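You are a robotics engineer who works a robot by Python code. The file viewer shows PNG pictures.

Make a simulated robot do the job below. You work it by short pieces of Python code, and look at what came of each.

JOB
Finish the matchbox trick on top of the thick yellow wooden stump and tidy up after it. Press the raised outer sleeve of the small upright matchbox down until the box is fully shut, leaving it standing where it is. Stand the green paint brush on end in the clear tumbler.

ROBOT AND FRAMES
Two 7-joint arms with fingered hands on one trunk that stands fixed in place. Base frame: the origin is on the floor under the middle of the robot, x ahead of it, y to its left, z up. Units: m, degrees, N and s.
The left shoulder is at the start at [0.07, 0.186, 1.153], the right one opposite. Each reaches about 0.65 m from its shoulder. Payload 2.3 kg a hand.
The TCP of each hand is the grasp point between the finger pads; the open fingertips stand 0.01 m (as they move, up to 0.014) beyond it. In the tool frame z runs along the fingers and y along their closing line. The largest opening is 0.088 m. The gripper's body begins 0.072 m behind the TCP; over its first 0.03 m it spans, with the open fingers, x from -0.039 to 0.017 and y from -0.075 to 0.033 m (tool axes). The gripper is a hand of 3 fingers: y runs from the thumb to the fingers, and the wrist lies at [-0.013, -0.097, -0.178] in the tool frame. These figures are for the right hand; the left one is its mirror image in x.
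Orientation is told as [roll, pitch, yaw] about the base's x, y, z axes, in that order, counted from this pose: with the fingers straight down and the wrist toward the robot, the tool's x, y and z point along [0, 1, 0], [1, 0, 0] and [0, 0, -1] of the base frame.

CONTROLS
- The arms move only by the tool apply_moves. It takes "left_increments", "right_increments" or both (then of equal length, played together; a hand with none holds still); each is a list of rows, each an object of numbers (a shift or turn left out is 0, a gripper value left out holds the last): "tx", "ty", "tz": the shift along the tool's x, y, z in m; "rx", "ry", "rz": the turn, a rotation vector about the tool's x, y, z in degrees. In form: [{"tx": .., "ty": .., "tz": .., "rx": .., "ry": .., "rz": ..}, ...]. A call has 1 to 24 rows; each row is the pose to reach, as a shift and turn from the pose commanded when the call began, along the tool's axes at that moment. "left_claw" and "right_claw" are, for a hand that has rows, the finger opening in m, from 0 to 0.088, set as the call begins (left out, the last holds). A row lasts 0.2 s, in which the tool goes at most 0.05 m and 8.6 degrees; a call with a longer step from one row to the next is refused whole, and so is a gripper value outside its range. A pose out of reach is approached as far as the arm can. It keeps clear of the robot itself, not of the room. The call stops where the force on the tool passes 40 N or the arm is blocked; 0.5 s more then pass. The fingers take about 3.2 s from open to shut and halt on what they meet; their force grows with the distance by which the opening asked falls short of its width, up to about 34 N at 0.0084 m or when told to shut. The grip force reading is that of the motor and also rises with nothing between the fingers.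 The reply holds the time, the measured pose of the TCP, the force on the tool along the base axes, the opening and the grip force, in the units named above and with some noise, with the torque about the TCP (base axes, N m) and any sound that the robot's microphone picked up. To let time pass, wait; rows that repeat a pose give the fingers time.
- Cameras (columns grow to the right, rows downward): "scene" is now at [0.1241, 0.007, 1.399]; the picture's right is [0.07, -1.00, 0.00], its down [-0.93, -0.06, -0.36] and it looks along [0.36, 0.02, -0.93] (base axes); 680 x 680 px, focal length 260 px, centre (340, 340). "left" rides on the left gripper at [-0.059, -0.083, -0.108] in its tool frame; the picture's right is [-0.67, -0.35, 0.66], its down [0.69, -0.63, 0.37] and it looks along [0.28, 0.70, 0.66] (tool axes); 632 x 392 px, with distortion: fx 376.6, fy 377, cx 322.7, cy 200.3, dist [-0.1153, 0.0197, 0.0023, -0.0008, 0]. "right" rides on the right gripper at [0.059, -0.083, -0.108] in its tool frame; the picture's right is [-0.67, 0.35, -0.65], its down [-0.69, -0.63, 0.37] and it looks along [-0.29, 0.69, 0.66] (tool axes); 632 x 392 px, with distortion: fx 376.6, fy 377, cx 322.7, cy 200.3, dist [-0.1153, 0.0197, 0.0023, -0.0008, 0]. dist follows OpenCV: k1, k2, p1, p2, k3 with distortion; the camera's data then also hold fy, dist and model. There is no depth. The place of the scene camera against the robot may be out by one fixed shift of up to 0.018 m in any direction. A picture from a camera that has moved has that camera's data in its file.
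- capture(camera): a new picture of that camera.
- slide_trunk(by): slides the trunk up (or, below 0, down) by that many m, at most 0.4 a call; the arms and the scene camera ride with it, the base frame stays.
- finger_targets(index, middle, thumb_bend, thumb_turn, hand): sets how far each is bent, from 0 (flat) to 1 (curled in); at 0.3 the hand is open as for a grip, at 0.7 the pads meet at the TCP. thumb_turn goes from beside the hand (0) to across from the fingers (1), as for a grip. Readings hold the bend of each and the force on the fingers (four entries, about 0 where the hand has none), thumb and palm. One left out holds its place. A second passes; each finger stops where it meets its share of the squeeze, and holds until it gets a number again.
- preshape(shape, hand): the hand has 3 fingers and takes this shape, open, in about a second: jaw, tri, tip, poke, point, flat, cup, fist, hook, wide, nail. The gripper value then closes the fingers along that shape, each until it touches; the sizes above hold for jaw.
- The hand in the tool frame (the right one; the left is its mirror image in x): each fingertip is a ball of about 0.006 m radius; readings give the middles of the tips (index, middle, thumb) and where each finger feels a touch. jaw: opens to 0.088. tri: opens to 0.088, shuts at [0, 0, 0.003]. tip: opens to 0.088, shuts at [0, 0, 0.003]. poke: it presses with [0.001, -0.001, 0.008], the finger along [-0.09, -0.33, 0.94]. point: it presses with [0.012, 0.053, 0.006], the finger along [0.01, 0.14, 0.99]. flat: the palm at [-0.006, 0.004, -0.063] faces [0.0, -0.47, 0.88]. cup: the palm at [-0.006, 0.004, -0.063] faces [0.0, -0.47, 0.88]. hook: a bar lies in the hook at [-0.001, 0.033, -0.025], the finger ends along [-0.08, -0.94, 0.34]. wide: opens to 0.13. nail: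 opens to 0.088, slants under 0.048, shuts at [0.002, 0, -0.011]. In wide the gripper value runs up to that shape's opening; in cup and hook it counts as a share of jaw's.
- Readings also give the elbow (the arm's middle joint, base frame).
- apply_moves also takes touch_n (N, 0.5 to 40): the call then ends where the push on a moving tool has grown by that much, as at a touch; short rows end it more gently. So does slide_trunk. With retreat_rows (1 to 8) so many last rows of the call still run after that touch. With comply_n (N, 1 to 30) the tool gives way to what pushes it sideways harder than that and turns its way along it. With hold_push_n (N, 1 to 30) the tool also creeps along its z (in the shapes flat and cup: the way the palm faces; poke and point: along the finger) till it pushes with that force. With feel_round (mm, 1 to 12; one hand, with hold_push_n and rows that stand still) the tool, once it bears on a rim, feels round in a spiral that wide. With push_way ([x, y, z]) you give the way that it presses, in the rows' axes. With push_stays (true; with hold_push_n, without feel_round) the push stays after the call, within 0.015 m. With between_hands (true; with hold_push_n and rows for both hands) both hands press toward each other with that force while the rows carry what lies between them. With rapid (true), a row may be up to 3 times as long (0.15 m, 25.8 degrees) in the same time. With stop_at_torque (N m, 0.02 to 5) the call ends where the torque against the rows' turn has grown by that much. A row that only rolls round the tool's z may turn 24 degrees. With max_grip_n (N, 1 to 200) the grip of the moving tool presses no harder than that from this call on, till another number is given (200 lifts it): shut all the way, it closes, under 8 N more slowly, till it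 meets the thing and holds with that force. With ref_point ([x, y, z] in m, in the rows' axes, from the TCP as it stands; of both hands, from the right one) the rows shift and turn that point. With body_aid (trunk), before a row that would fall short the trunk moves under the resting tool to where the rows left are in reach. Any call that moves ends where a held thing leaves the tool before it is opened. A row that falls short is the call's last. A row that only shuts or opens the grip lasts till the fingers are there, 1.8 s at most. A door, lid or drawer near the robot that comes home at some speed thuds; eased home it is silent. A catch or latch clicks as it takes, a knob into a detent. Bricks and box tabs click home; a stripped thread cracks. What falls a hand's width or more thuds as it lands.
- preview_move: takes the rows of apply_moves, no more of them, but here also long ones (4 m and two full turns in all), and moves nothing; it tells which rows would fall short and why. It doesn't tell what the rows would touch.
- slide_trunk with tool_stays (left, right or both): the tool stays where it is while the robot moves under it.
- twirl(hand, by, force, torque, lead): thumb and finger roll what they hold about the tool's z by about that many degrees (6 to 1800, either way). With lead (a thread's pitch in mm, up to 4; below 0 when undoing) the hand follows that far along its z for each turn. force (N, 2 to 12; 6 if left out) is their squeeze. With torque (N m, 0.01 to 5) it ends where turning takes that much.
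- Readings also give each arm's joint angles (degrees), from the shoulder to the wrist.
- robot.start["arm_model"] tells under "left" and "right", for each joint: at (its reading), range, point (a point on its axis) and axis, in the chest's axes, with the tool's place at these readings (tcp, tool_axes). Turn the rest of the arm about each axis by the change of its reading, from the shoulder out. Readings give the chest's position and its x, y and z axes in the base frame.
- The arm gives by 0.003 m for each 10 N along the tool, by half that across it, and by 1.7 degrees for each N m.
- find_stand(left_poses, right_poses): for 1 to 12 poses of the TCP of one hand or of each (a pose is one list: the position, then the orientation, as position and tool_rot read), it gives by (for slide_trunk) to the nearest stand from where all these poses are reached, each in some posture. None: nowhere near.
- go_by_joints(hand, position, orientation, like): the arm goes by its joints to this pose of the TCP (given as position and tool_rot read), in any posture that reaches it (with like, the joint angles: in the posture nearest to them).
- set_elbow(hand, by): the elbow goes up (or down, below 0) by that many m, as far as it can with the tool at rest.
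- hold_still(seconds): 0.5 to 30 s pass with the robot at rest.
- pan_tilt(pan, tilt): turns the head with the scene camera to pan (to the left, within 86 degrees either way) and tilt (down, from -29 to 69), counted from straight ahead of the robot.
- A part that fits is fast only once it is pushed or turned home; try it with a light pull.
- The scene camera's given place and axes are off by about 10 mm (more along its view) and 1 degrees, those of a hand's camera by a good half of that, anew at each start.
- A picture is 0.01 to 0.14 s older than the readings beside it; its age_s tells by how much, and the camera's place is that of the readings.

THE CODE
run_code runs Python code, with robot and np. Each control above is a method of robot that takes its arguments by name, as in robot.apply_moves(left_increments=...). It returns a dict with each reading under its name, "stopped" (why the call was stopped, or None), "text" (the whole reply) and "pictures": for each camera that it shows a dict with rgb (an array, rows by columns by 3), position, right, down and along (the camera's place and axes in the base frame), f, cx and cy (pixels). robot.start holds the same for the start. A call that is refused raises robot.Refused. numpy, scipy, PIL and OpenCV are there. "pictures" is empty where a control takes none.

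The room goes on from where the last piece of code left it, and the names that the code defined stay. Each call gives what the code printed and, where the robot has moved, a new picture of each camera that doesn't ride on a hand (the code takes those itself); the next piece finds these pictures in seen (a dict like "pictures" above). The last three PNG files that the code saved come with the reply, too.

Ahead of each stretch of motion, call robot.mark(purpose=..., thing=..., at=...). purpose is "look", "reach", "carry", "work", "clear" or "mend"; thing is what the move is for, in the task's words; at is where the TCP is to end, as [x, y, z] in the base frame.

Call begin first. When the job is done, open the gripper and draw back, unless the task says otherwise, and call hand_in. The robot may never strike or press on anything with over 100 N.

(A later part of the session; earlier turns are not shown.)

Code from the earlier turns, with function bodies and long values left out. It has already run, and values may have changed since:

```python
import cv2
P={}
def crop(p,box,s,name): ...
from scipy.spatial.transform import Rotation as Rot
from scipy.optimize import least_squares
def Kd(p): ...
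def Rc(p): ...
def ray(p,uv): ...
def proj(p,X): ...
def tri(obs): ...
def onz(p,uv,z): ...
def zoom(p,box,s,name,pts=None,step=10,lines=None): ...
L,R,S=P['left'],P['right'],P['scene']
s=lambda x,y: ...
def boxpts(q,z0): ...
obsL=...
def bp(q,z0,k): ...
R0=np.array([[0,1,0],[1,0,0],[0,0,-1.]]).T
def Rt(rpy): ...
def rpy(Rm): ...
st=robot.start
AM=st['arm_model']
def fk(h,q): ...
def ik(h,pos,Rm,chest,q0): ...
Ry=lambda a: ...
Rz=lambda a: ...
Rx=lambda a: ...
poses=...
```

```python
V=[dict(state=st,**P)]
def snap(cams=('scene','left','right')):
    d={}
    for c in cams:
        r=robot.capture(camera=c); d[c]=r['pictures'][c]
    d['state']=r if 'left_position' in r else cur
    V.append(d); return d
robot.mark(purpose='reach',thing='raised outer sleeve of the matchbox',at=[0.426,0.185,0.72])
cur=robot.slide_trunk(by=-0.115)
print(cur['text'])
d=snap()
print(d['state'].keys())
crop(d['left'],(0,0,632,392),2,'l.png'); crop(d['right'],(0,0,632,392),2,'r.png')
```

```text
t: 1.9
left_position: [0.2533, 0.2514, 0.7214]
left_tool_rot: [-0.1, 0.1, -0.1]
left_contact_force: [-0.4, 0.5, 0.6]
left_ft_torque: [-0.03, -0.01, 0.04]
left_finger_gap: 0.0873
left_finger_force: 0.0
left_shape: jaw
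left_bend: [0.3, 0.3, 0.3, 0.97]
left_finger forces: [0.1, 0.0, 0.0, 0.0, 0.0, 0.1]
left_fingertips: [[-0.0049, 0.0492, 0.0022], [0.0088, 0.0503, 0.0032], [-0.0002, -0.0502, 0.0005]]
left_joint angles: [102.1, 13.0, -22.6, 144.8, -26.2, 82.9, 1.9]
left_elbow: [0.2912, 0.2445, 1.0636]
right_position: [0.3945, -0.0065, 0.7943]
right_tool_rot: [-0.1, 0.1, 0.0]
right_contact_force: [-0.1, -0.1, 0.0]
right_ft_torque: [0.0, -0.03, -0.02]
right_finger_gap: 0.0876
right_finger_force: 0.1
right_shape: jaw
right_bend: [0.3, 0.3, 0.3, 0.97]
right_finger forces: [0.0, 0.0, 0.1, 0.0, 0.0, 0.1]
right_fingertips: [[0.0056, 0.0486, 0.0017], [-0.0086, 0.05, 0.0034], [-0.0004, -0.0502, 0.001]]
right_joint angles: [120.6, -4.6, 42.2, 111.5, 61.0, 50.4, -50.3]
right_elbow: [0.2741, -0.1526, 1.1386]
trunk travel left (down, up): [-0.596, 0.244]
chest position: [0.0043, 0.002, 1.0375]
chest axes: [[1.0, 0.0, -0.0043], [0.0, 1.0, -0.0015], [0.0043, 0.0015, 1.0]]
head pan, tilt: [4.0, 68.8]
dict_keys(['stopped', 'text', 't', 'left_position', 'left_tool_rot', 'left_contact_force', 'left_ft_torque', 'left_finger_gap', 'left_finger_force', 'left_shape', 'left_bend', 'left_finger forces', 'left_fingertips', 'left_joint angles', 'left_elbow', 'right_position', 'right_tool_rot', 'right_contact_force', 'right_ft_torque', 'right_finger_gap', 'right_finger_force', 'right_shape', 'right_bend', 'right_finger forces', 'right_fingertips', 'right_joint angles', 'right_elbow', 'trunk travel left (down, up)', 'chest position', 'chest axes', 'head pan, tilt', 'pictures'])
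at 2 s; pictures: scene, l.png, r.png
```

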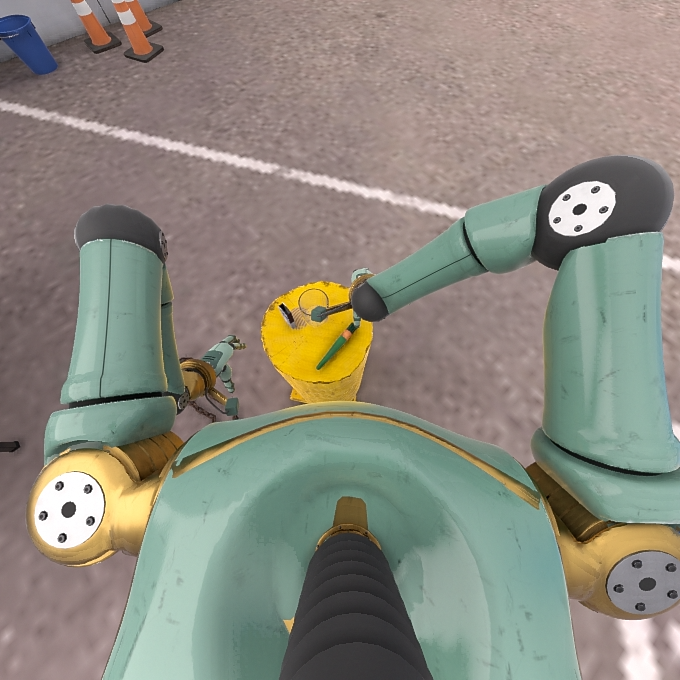

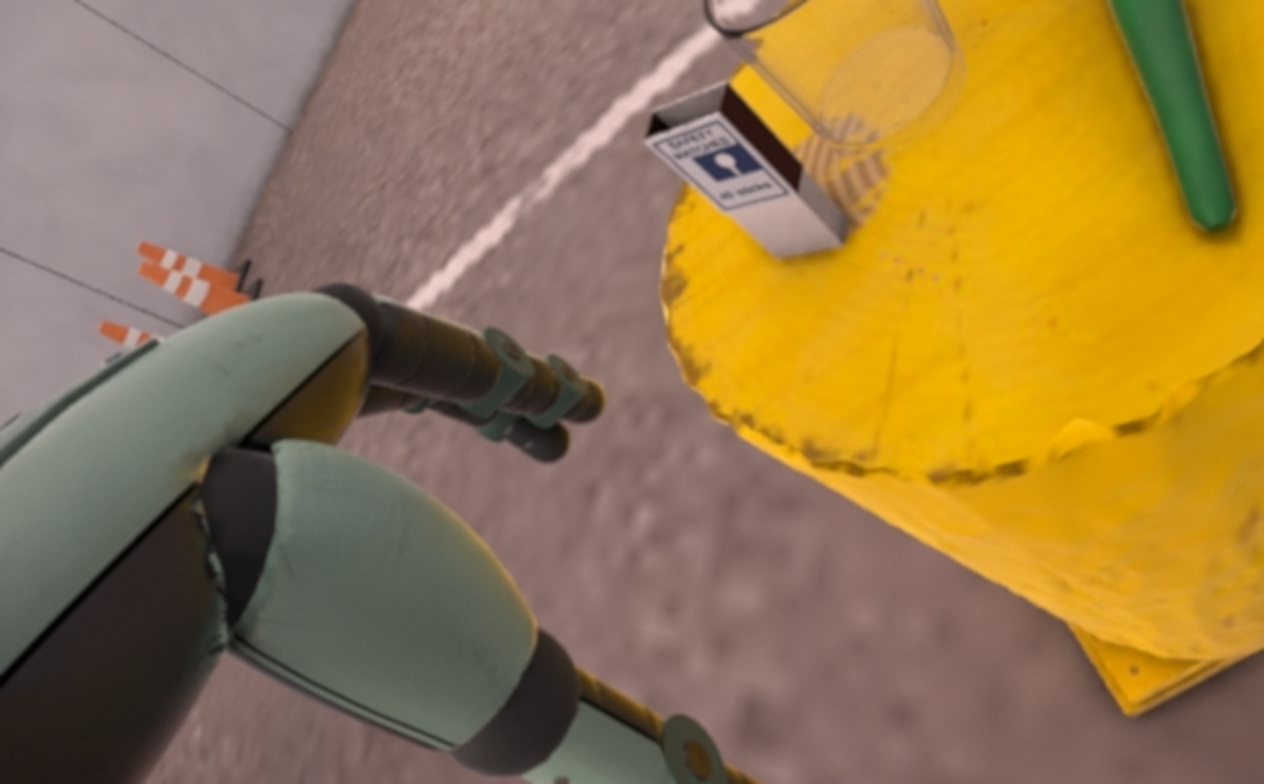

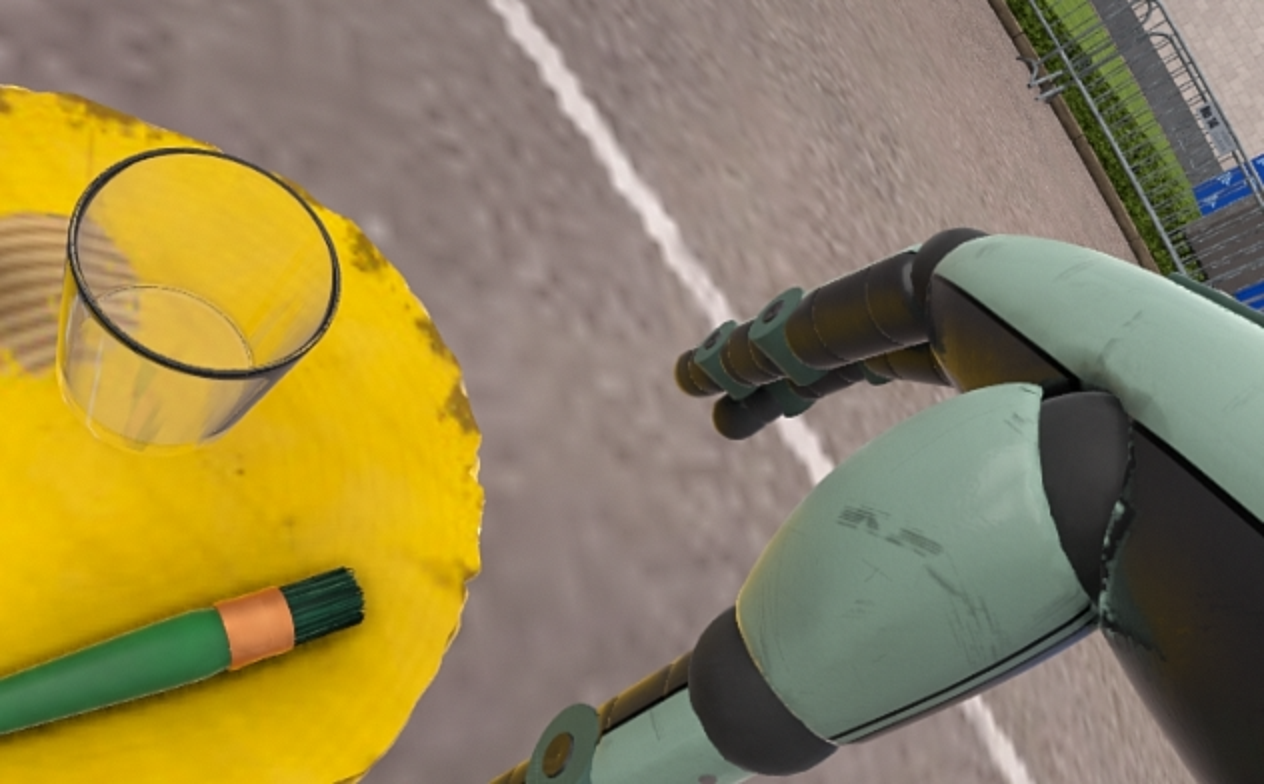

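```python
zoom(d['left'],(315,30,435,140),9,'a.png')
zoom(d['right'],(20,60,200,260),5,'r.png')
zoom(d['scene'],(265,280,365,380),10,'l.png')
```

```text
at 2 s; pictures: a.png, r.png, l.png
```

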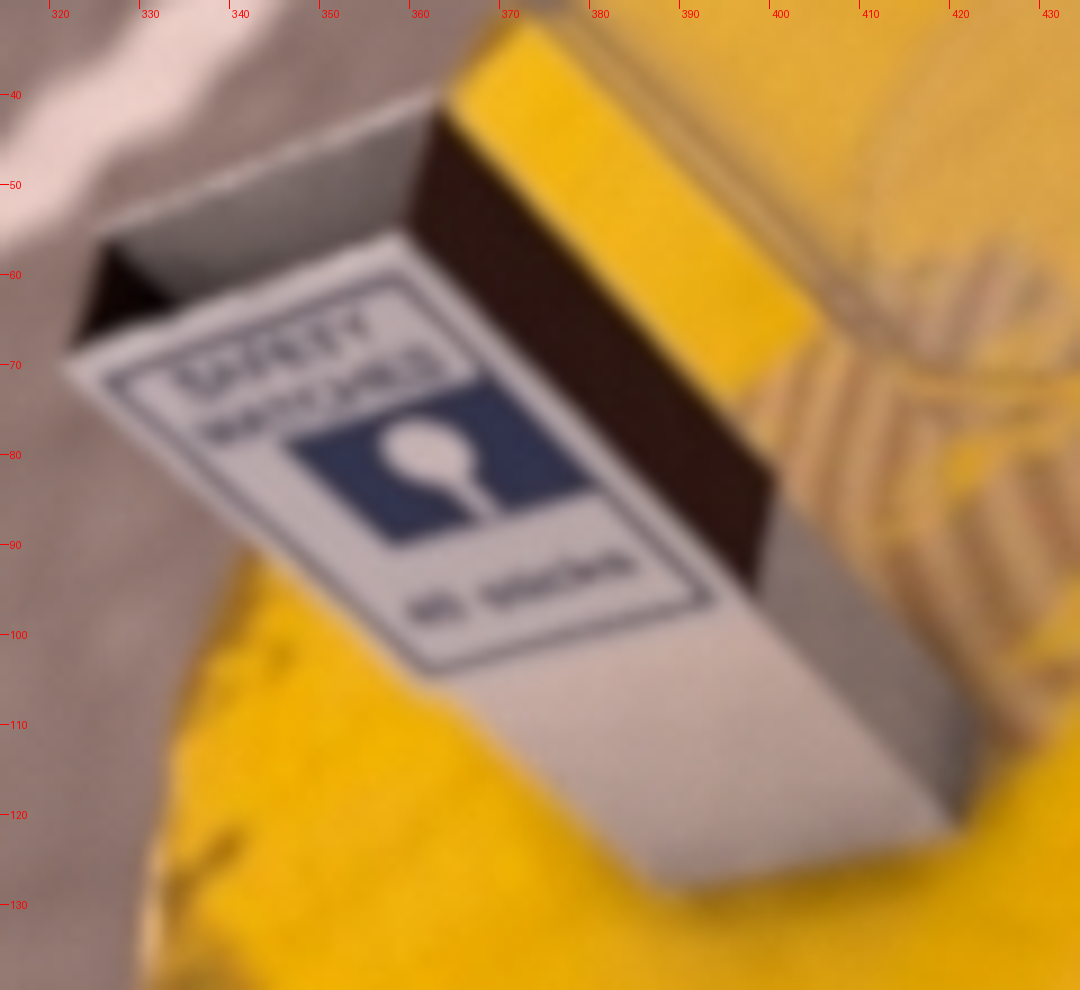

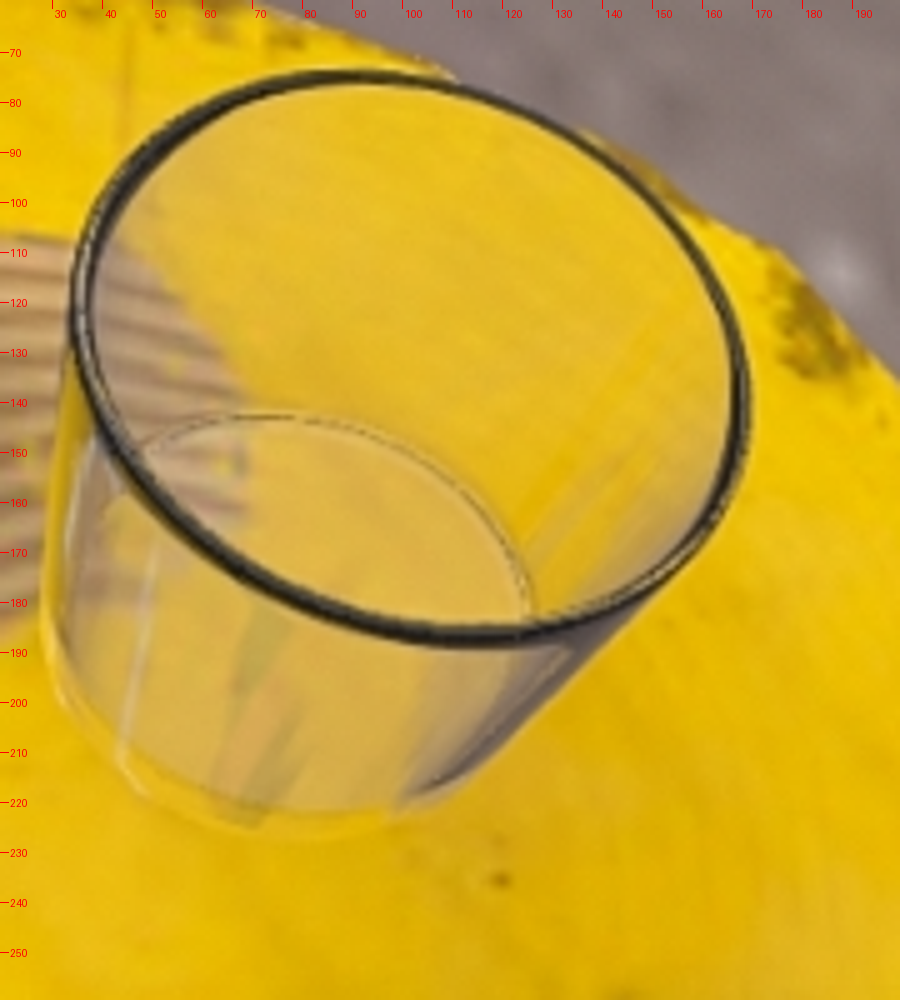

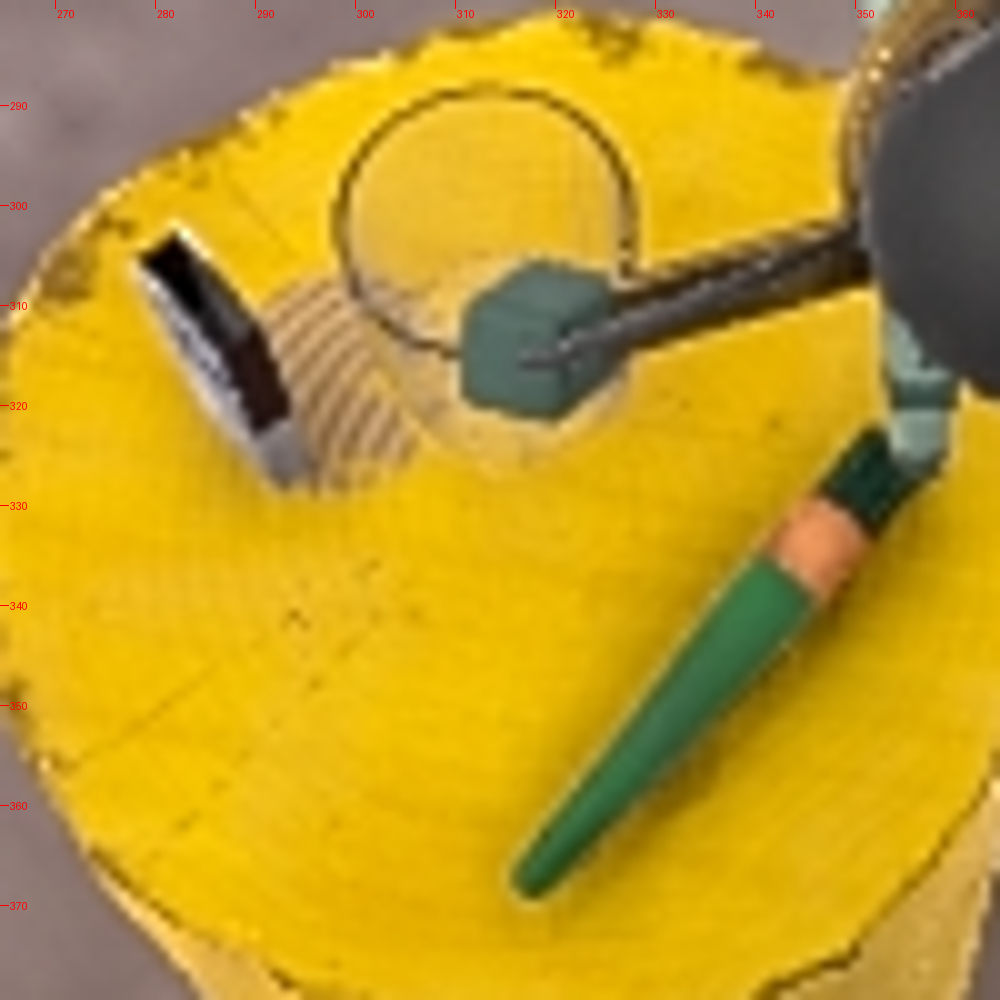

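```python
from scipy.ndimage import map_coordinates
def corr(p,e):
    Rm=Rc(p); U,_,Vt=np.linalg.svd(Rm); Rm=U@Vt
    R2=Rm@Rot.from_rotvec(e[3:]).as_matrix(); q=dict(p)
    q['position']=np.array(p['position'])+Rm@e[:3]; q['right'],q['down'],q['along']=R2.T
    return q
def ellipse_pts(p,seed,n=24,w=3):
    (cx,cy),(a,b),an=cv2.fitEllipse(np.array(seed,np.float32)); an=np.radians(an)
    g=p['rgb'][...,0].astype(float); out=[]
    for t in np.linspace(0,2*np.pi,n,endpoint=False):
        Rm=np.array([[np.cos(an),-np.sin(an)],[np.sin(an),np.cos(an)]])
        x=np.array([cx,cy])+Rm@[a/2*np.cos(t),b/2*np.sin(t)]; nn=Rm@[np.cos(t)/a,np.sin(t)/b]; nn/=np.linalg.norm(nn)
        ss=np.linspace(-w,w,61); v=map_coordinates(g,[x[1]+ss*nn[1],x[0]+ss*nn[0]],order=1)
        ww=np.clip(min(v[0],v[-1])-v,0,None)
        if ww.max()>30: out.append(x+nn*(ww@ss)/ww.sum())
    return np.array(out)
RIM=[(0,'left',ellipse_pts(L,[(473,30.5),(498,52),(480,82),(442,98.5),(421,76),(436,47)],w=4)),
     (0,'right',ellipse_pts(R,[(69,155.5),(120,200),(73,242.5),(19.5,197),(36,166),(100,236)],w=4)),
     (1,'right',ellipse_pts(V[1]['right'],[(90,74.5),(140,89),(168,141),(116,186.5),(60,168),(35.5,122),(50,90)],w=5)),
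     (1,'scene',np.array([(313.3,288.3),(298.5,302),(327.7,302),(305,313.3),(302.5,292.5),(324,292.6),(309,314.8)])),
     (0,'scene',np.array([(316.7,332),(304.1,321),(329.1,322),(307.5,313),(326,328.8),(307.5,328.7)]))]
BOX=[(0,'left',k,uv) for k,uv in obsL]+[(1,'left',k,uv) for k,uv in [((1,1,'t'),(321,69.5)),((1,-1,'t'),(325.3,55)),((-1,-1,'t'),(363,39.5)),((-1,1,'t'),(359.2,55.2)),((-1,1,'s'),(398.3,96.7)),((-1,-1,'s'),(401,82)),((1,1,'s'),(362,107.2)),((1,1,'b'),(388,129.2)),((-1,1,'b'),(421.2,122))]]
BOX+=[(1,'scene',(1,1,'t'),(277.6,305.2)),(1,'scene',(1,-1,'t'),(282.2,302)),(1,'scene',(-1,1,'s'),(290.2,323.8)),(1,'scene',(-1,-1,'s'),(294,321)),
      (0,'scene',(1,1,'t'),(286.6,324.2)),(0,'scene',(1,-1,'t'),(290.2,321.3)),(0,'scene',(-1,1,'s'),(297,339)),(0,'scene',(-1,-1,'s'),(300.3,336.2))]
PTS={'s1':[(0,'left',(529.3,84.7)),(0,'right',(90,268.8)),(1,'right',(119.7,235.4)),(0,'scene',(333.9,334.9)),(1,'scene',(333,320))],
     's2':[(0,'left',(550.5,67)),(0,'right',(109.5,288)),(1,'right',(145,260.3)),(1,'scene',(342,321.8))]}
TIP=[(0,'left',0,(290.2,199.8)),(0,'left',1,(272.5,219.3)),(0,'right',0,(348.5,186)),(0,'right',1,(367.7,207.8))]
CI={'scene':0,'left':1,'right':2}
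def tipw(s_,h): return np.array(s_[h+'_position'])+np.array(s_[h+'_fingertips'])@Rt(s_[h+'_tool_rot']).T
def solve(verbose=True):
    global E,BQ,Z0,TQ,PX,SOL
    names=list(PTS)
    x0=np.r_[np.zeros(18),[.426,.185,.79,.037,.0145,.095,.04],.58,[.449,.114,.673,.038],np.concatenate([tri([(V[i][c],uv) for i,c,uv in PTS[n]])[0] for n in names])]
    def f(x,split=False):
        e=x[:18].reshape(3,6); bq=x[18:25]; z0=x[25]; tq=x[26:30]; X=x[30:].reshape(-1,3); C={}
        def cam(i,c):
            if (i,c) not in C: C[i,c]=corr(V[i][c],e[CI[c]])
            return C[i,c]
        o={}
        o['prior']=np.r_[e[0,:3]/.012,e[0,3:]/.017,e[1,:3]/.005,e[1,3:]/.01,e[2,:3]/.005,e[2,3:]/.01]
        o['box']=np.concatenate([(proj(cam(i,c),bp(bq,z0,k))[0]-uv)/.8 for i,c,k,uv in BOX])
        rr=[]
        for i,c,pts in RIM:
            p=cam(i,c)
            for uv in pts:
                Y=onz(p,uv,tq[2]); rr.append((np.linalg.norm(Y[:2]-tq[:2])-tq[3])*p['f']/np.linalg.norm(Y-p['position'])/1.2)
        o['rim']=np.array(rr)
        o['pts']=np.concatenate([(proj(cam(i,c),X[j])[0]-uv)/.8 for j,n in enumerate(names) for i,c,uv in PTS[n]])
        o['plane']=np.array([(X[j,2]-z0)/.001 for j,n in enumerate(names) if n[0]=='s'])
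        o['tip']=np.concatenate([(proj(cam(t[0],t[1]),tipw(V[t[0]]['state'],t[4] if len(t)>4 else t[1])[t[2]])[0]-t[3])/1.5 for t in TIP])
        return o if split else np.concatenate(list(o.values()))
    r=least_squares(f,x0,x_scale=.01,loss='soft_l1'); x=r.x; SOL=r
    E=x[:18].reshape(3,6); BQ=x[18:25]; Z0=x[25]; TQ=x[26:30]; PX=dict(zip(names,x[30:].reshape(-1,3)))
    sd=np.sqrt(np.diag(np.linalg.pinv(r.jac.T@r.jac)))
    print('E mm',(E[:,:3]*1e3).round(1),'deg',np.degrees(E[:,3:]).round(2))
    print('box',BQ,np.degrees(BQ[2]),'z0',Z0,'sd',sd[18:26]); print('tumbler',TQ,sd[26:30])
    o=f(x,True)
    for k,v in o.items(): print(k,np.sqrt(np.mean(v**2)).round(2),np.abs(v).max().round(2))
    return o
o=solve(); print(o['tip'],o['pts'])
CC=lambda i,c:corr(V[i][c],E[CI[c]])
```

```text
E mm [[-5.7  2.2  9. ]
 [ 4.6 -4.8 -1.3]
 [-1.7 -2.1  5.2]] deg [[-0.53 -0.27  0.09]
 [ 0.44  0.23  0.01]
 [-0.81 -0.14 -0.53]]
box [0.4189 0.1773 0.7898 0.0357 0.0141 0.0909 0.0388] 45.25195319112415 z0 0.5928956229213161 sd [0.003  0.0009 0.0152 0.0005 0.0004 0.0009 0.0008 0.0024]
tumbler [0.4457 0.107  0.6814 0.0381] [0.0033 0.0011 0.0026 0.0003]
prior 0.67 1.41
box 0.43 1.12
rim 0.42 1.35
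pts 0.3 0.67
plane 0.09 0.1
tip 0.43 0.69
[-0.195   0.2173  0.1958 -0.4904  0.3973  0.5311 -0.6893 -0.4656] [ 0.4219 -0.2105  0.1413 -0.07   -0.0392 -0.3284 -0.1483  0.3988 -0.4449
  0.3079  0.0394 -0.282   0.4652 -0.0461 -0.6716  0.0049  0.0817 -0.2038]
at 2 s; pictures: none, as the robot has not moved
```

```python
print('end',tri([(CC(0,'left'),(623,180)),(CC(1,'left'),(606,106)),(CC(1,'scene'),(317.8,367.2))]))
print('ferr',tri([(CC(0,'left'),(591.5,65.5)),(CC(0,'right'),(93,331.5)),(CC(1,'right'),(126,315)),(CC(1,'scene'),(345.8,334.3))]))
print('tip',tri([(CC(0,'left'),(582,37.5)),(CC(0,'right'),(134,316.5)),(CC(1,'right'),(177.5,297))]))
for dz in [-.18,-.22,-.26]:
    poses=[([.37,-.05,.79+dz+.115],Rt([0,0,54])),([.385,.025,.605],Rt([0,0,54])),([.385,.025,.605],Rt([0,0,54])@Ry(10))]
    for yw in [95,110,130]: poses.append(([.446,.107,.82],Rt([0,0,yw])@Ry(-80))); poses.append(([.446,.107,.71],Rt([0,0,yw])@Ry(-80)))
    q=np.array(st['right_joint angles']); print(dz)
    for p,Rm in poses:
        q,e,pts=ik('right',np.array(p),Rm,np.array([.005,.001,1.1536+dz]),q)
        print(np.round(p,3),rpy(Rm).round(),q.round(),round(e,3),'elbow',pts[3].round(2),'wrist',pts[5].round(2))
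```

```text
end (array([0.2951, 0.0866, 0.5974]), [np.float64(0.4), np.float64(1.2), np.float64(1.0)])
ferr (array([0.3895, 0.017 , 0.608 ]), [np.float64(0.9), np.float64(0.3), np.float64(0.8), np.float64(0.3)])
tip (array([ 0.4233, -0.0057,  0.6052]), [np.float64(0.1), np.float64(0.5), np.float64(0.5)])
-0.18
[ 0.37  -0.05   0.725] [ 0.  0. 54.] [121.  21.  31. 118.  22.  13. -84.] 0.0 elbow [ 0.27 -0.26  1.07] wrist [ 0.32 -0.14  0.9 ]
[0.385 0.025 0.605] [ 0.  0. 54.] [ 88.   4.  38.  86.  17.  17. -82.] 0.0 elbow [ 0.3  -0.19  0.95] wrist [ 0.34 -0.06  0.78]
[0.385 0.025 0.605] [10.  0. 54.] [ 86.   6.  38.  79.  18.   2. -81.] 0.0 elbow [ 0.3  -0.2   0.94] wrist [ 0.36 -0.08  0.78]
[0.446 0.107 0.82 ] [-80.   0.  95.] [ 112.  -13.   38.  106.   -9.   67. -112.] 0.0 elbow [ 0.28 -0.12  1.04] wrist [ 0.28 -0.    0.86]
[0.446 0.107 0.71 ] [-80.   0.  95.] [  86.  -18.   26.   85.  -20.   70. -110.] 0.0 elbow [ 0.28 -0.11  0.94] wrist [ 0.28 -0.    0.75]
[0.446 0.107 0.82 ] [-80.   0. 110.] [113.  -6.  32. 105. -36.  57. -99.] 0.0 elbow [ 0.29 -0.15  1.04] wrist [ 0.32 -0.04  0.86]
[0.446 0.107 0.71 ] [-80.   0. 110.] [ 87. -11.  24.  83. -44.  61. -98.] 0.0 elbow [ 0.29 -0.13  0.94] wrist [ 0.32 -0.04  0.75]
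[0.446 0.107 0.82 ] [-80.   0. 130.] [113.  -8.  19.  90. -71.  60. -67.] 0.0 elbow [ 0.29 -0.15  1.04] wrist [ 0.38 -0.08  0.86]
[0.446 0.107 0.71 ] [-80.   0. 130.] [ 87. -10.  14.  67. -75.  62. -69.] 0.0 elbow [ 0.29 -0.14  0.94] wrist [ 0.38 -0.08  0.75]
-0.22
[ 0.37  -0.05   0.685] [ 0.  0. 54.] [121.  21.  31. 118.  22.  13. -84.] 0.0 elbow [ 0.27 -0.26  1.03] wrist [ 0.32 -0.14  0.86]
[0.385 0.025 0.605] [ 0.  0. 54.] [ 98.   4.  37.  95.  22.  17. -81.] 0.0 elbow [ 0.3  -0.19  0.95] wrist [ 0.34 -0.06  0.78]
[0.385 0.025 0.605] [10.  0. 54.] [ 96.   7.  37.  88.  23.   3. -80.] 0.0 elbow [ 0.3  -0.2   0.94] wrist [ 0.36 -0.08  0.78]
[0.446 0.107 0.82 ] [-80.   0.  95.] [ 123.  -13.   40.  111.   -5.   63. -108.] 0.0 elbow [ 0.26 -0.12  1.04] wrist [ 0.28 -0.    0.86]
[0.446 0.107 0.71 ] [-80.   0.  95.] [  98.  -19.   28.   95.  -15.   71. -107.] 0.0 elbow [ 0.28 -0.1   0.94] wrist [ 0.28 -0.    0.75]
[0.446 0.107 0.82 ] [-80.   0. 110.] [122.  -5.  33. 109. -33.  54. -96.] 0.0 elbow [ 0.27 -0.15  1.04] wrist [ 0.32 -0.04  0.86]
[0.446 0.107 0.71 ] [-80.   0. 110.] [ 97. -10.  26.  93. -40.  62. -99.] 0.0 elbow [ 0.29 -0.14  0.94] wrist [ 0.32 -0.04  0.75]
[0.446 0.107 0.82 ] [-80.   0. 130.] [122.  -7.  20.  95. -72.  59. -63.] 0.0 elbow [ 0.27 -0.15  1.03] wrist [ 0.38 -0.08  0.86]
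[0.446 0.107 0.71 ] [-80.   0. 130.] [ 97.  -9.  16.  78. -73.  62. -70.] 0.0 elbow [ 0.3  -0.14  0.94] wrist [ 0.38 -0.08  0.75]
-0.26
[ 0.37  -0.05   0.645] [ 0.  0. 54.] [121.  21.  31. 118.  22.  13. -84.] 0.0 elbow [ 0.27 -0.26  0.99] wrist [ 0.32 -0.14  0.82]
[0.385 0.025 0.605] [ 0.  0. 54.] [108.   4.  36. 101.  27.  16. -80.] 0.0 elbow [ 0.29 -0.19  0.95] wrist [ 0.34 -0.06  0.78]
[0.385 0.025 0.605] [10.  0. 54.] [106.   7.  35.  94.  28.   2. -79.] 0.0 elbow [ 0.29 -0.2   0.94] wrist [ 0.36 -0.08  0.78]
[0.446 0.107 0.82 ] [-80.   0.  95.] [ 134.  -13.   41.  113.   -1.   57. -105.] 0.0 elbow [ 0.24 -0.12  1.03] wrist [ 0.28 -0.    0.86]
[0.446 0.107 0.71 ] [-80.   0.  95.] [ 109.  -20.   30.  102.  -10.   70. -105.] 0.0 elbow [ 0.28 -0.1   0.94] wrist [ 0.28 -0.    0.75]
[0.446 0.107 0.82 ] [-80.   0. 110.] [131.  -3.  36. 111. -32.  48. -93.] 0.0 elbow [ 0.25 -0.16  1.03] wrist [ 0.32 -0.04  0.86]
[0.446 0.107 0.71 ] [-80.   0. 110.] [107.  -9.  28. 100. -37.  60. -99.] 0.0 elbow [ 0.29 -0.14  0.94] wrist [ 0.32 -0.04  0.75]
[0.446 0.107 0.82 ] [-80.   0. 130.] [130.  -6.  22.  97. -73.  56. -57.] 0.0 elbow [ 0.26 -0.16  1.02] wrist [ 0.38 -0.08  0.86]
[0.446 0.107 0.71 ] [-80.   0. 130.] [106.  -8.  18.  86. -72.  61. -69.] 0.0 elbow [ 0.29 -0.15  0.94] wrist [ 0.38 -0.08  0.75]
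at 2 s; pictures: none, as the robot has not moved
```

```python
from scipy.spatial.transform import Slerp
def pose(h,s_=None):
    s_=s_ or cur
    return np.array(s_[h+'_position']),Rt(s_[h+'_tool_rot'])
def torows(p0,R0_,path):
    rows=[]
    for p,Rm in path:
        t=R0_.T@(p-p0); r=Rot.from_matrix(R0_.T@Rm).as_rotvec(degrees=True)
        rows.append(dict(zip(['tx','ty','tz','rx','ry','rz'],map(float,np.r_[t,r]))))
    return rows
ease=lambda u:u*u*(3-2*u)
def line(h,p1,R1,n,ez=True):
    p0,R0_=pose(h); sl=Slerp([0,1],Rot.from_matrix([R0_,R1])); p1=np.array(p1,float)
    us=np.arange(1,n+1)/n; us=np.clip(ease(us),0,1) if ez else us
    return torows(p0,R0_,[(p0+(p1-p0)*u,sl(u).as_matrix()) for u in us])
def show(r,h):
    print('stopped',r['stopped'])
    for l in r['text'].split('\n'):
        if l.startswith(h) or not l.startswith(('left','right','chest','head','trunk')): print(l)
lr=line('left',[.4195,.1766,.718],Rt([0,0,45.3]),14); rr=line('right',[.372,-.04,.75],Rt([0,0,54]),14)
print(robot.preview_move(left_increments=lr,right_increments=rr)['text'])
```

```text
every row is in reach
left fingertips at the last pose, as now bent (base frame): [[0.458, 0.207, 0.716], [0.449, 0.218, 0.715], [0.385, 0.14, 0.717]]
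right fingertips at the last pose, as now bent (base frame): [[0.396, 0.003, 0.747], [0.408, -0.005, 0.746], [0.342, -0.08, 0.748]]
at 2 s; pictures: scene
```

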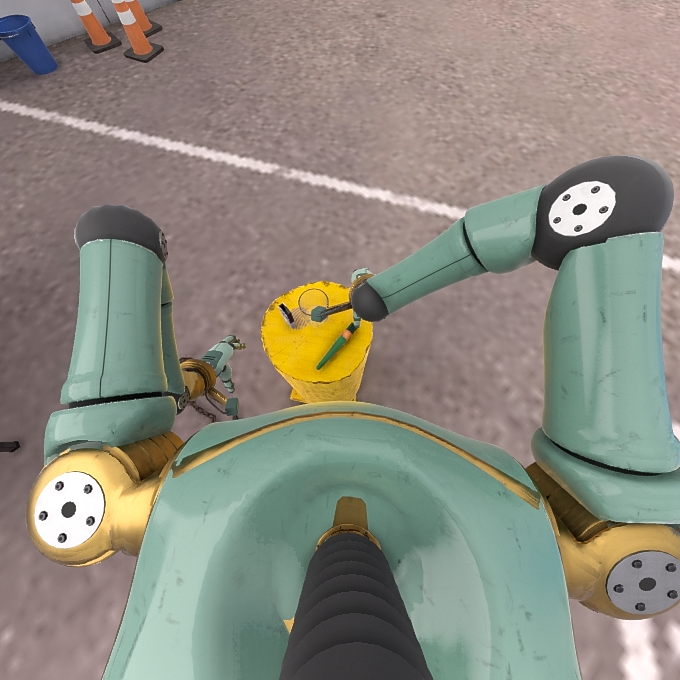

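```python
robot.mark(purpose='reach',thing='raised outer sleeve of the matchbox',at=[.4195,.1766,.718])
cur=robot.apply_moves(left_increments=lr,right_increments=rr,left_claw=0.023,right_claw=0.055)
show(cur,'left'); show(cur,'right')
d=snap()
def overlay(i,c):
    p=CC(i,c); ln=[]
    for lev in 'tsb':
        k=[(1,1),(1,-1),(-1,-1),(-1,1)]
        uv=[proj(p,bp(BQ,Z0,(a,b,lev)))[0] for a,b in k]; ln+=[(uv[j],uv[(j+1)%4]) for j in range(4)]
    t=np.linspace(0,2*np.pi,24); pts=list(proj(p,np.c_[TQ[0]+TQ[3]*np.cos(t),TQ[1]+TQ[3]*np.sin(t),TQ[2]+0*t]))
    for h in ['left','right']:
        for X in tipw(V[i]['state'],h):
            if (X-p['position'])@p['along']>0.03: pts+=list(proj(p,X))
    return dict(pts=pts,lines=ln)
zoom(d['left'],(0,0,632,392),2,'l.png',step=50,**overlay(2,'left')); zoom(d['right'],(0,0,632,392),2,'r.png',step=50,**overlay(2,'right'))
```

```text
stopped None
t: 5.9
left_position: [0.4202, 0.1762, 0.7182]
left_tool_rot: [0.0, -0.1, 45.6]
left_contact_force: [0.4, -0.1, 0.9]
left_ft_torque: [0.0, 0.02, -0.02]
left_finger_gap: 0.022
left_finger_force: 0.0
left_shape: jaw
left_bend: [0.6, 0.6, 0.6, 1.0]
left_finger forces: [0.1, 0.0, 0.0, 0.0, 0.1, 0.0]
left_fingertips: [[-0.005, 0.017, 0.0022], [0.009, 0.0167, 0.0031], [0.0004, -0.0181, 0.0029]]
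left_joint angles: [112.1, -10.2, 8.6, 102.7, 70.7, 37.1, -16.1]
left_elbow: [0.2879, 0.1449, 1.0994]
left joints allow a turn about the tool's z of: [90.0, -90.0]
stopped None
t: 5.9
right_position: [0.3701, -0.0393, 0.7491]
right_tool_rot: [0.0, -0.1, 53.8]
right_contact_force: [-0.2, 0.6, -0.1]
right_ft_torque: [-0.02, 0.0, 0.01]
right_finger_gap: 0.0538
right_finger_force: 0.0
right_shape: jaw
right_bend: [0.45, 0.45, 0.46, 0.99]
right_finger forces: [0.2, 0.0, 0.0, 0.0, 0.1, 0.0]
right_fingertips: [[0.0052, 0.0334, 0.0032], [-0.0094, 0.0328, 0.0035], [-0.0005, -0.0341, 0.0029]]
right_joint angles: [111.8, 17.0, 30.6, 113.9, 6.6, 17.9, -69.7]
right_elbow: [0.2819, -0.2443, 1.1002]
right joints allow a turn about the tool's z of: [200.0, -130.0]
at 6 s; pictures: scene, l.png, r.png
```

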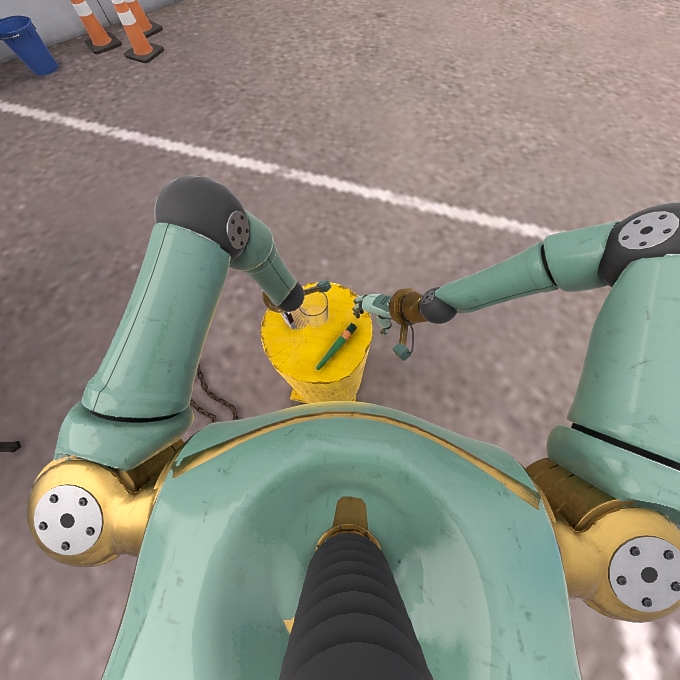

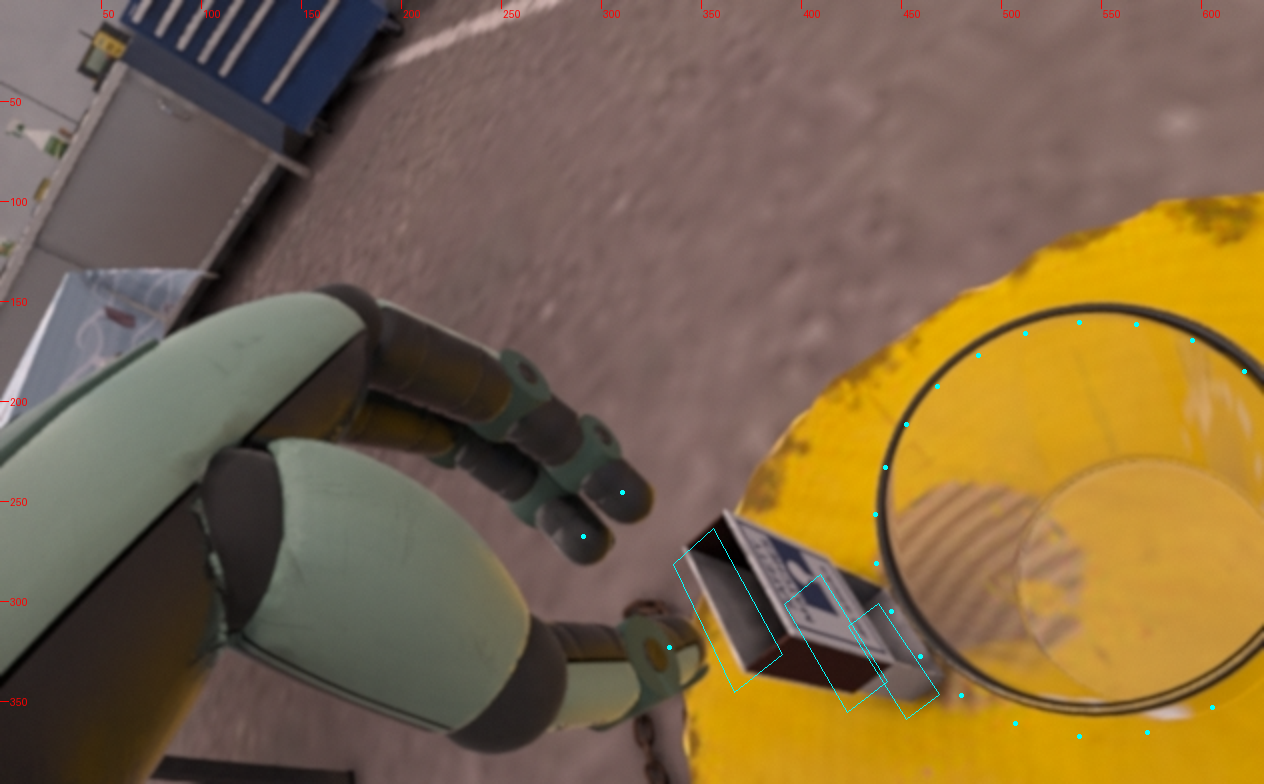

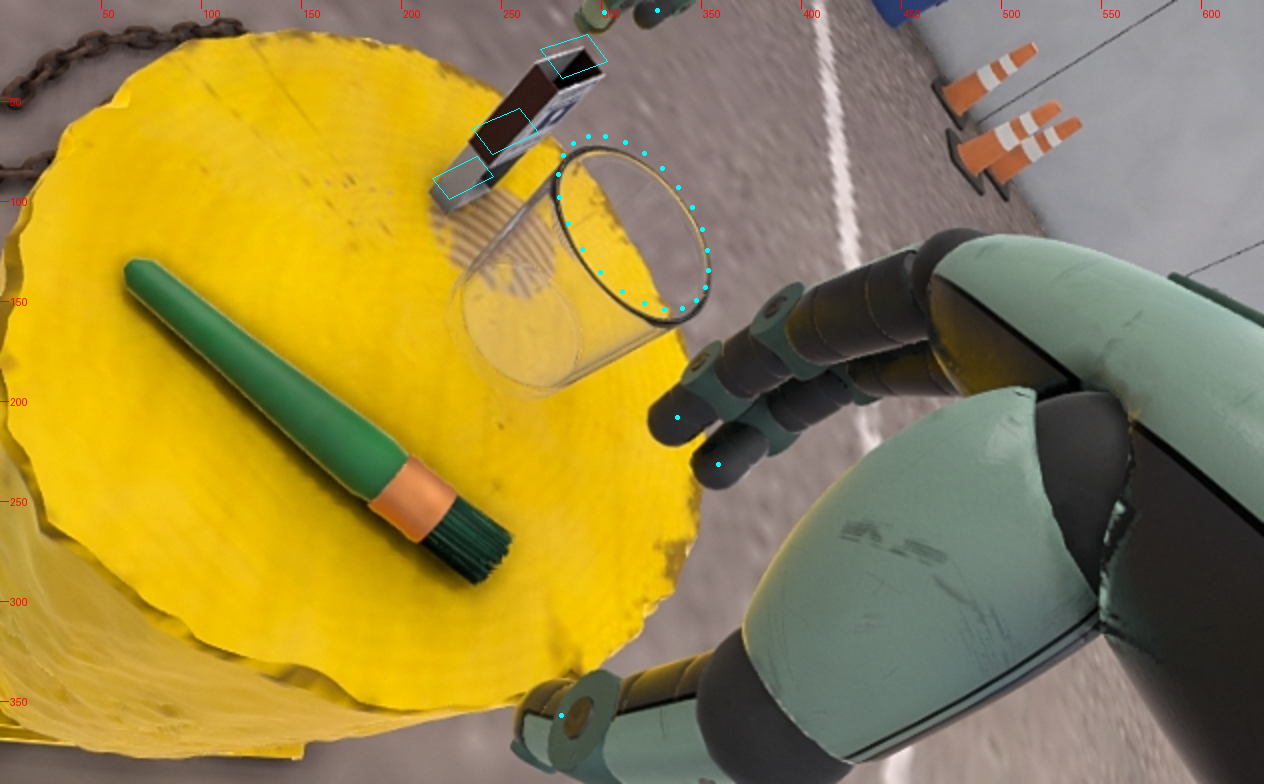

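```python
zoom(d['left'],(260,210,480,365),6,'l.png')
zoom(d['right'],(200,0,360,120),8,'r.png')
zoom(d['right'],(40,100,380,310),4,'a.png')
```

```text
at 6 s; pictures: l.png, r.png, a.png
```

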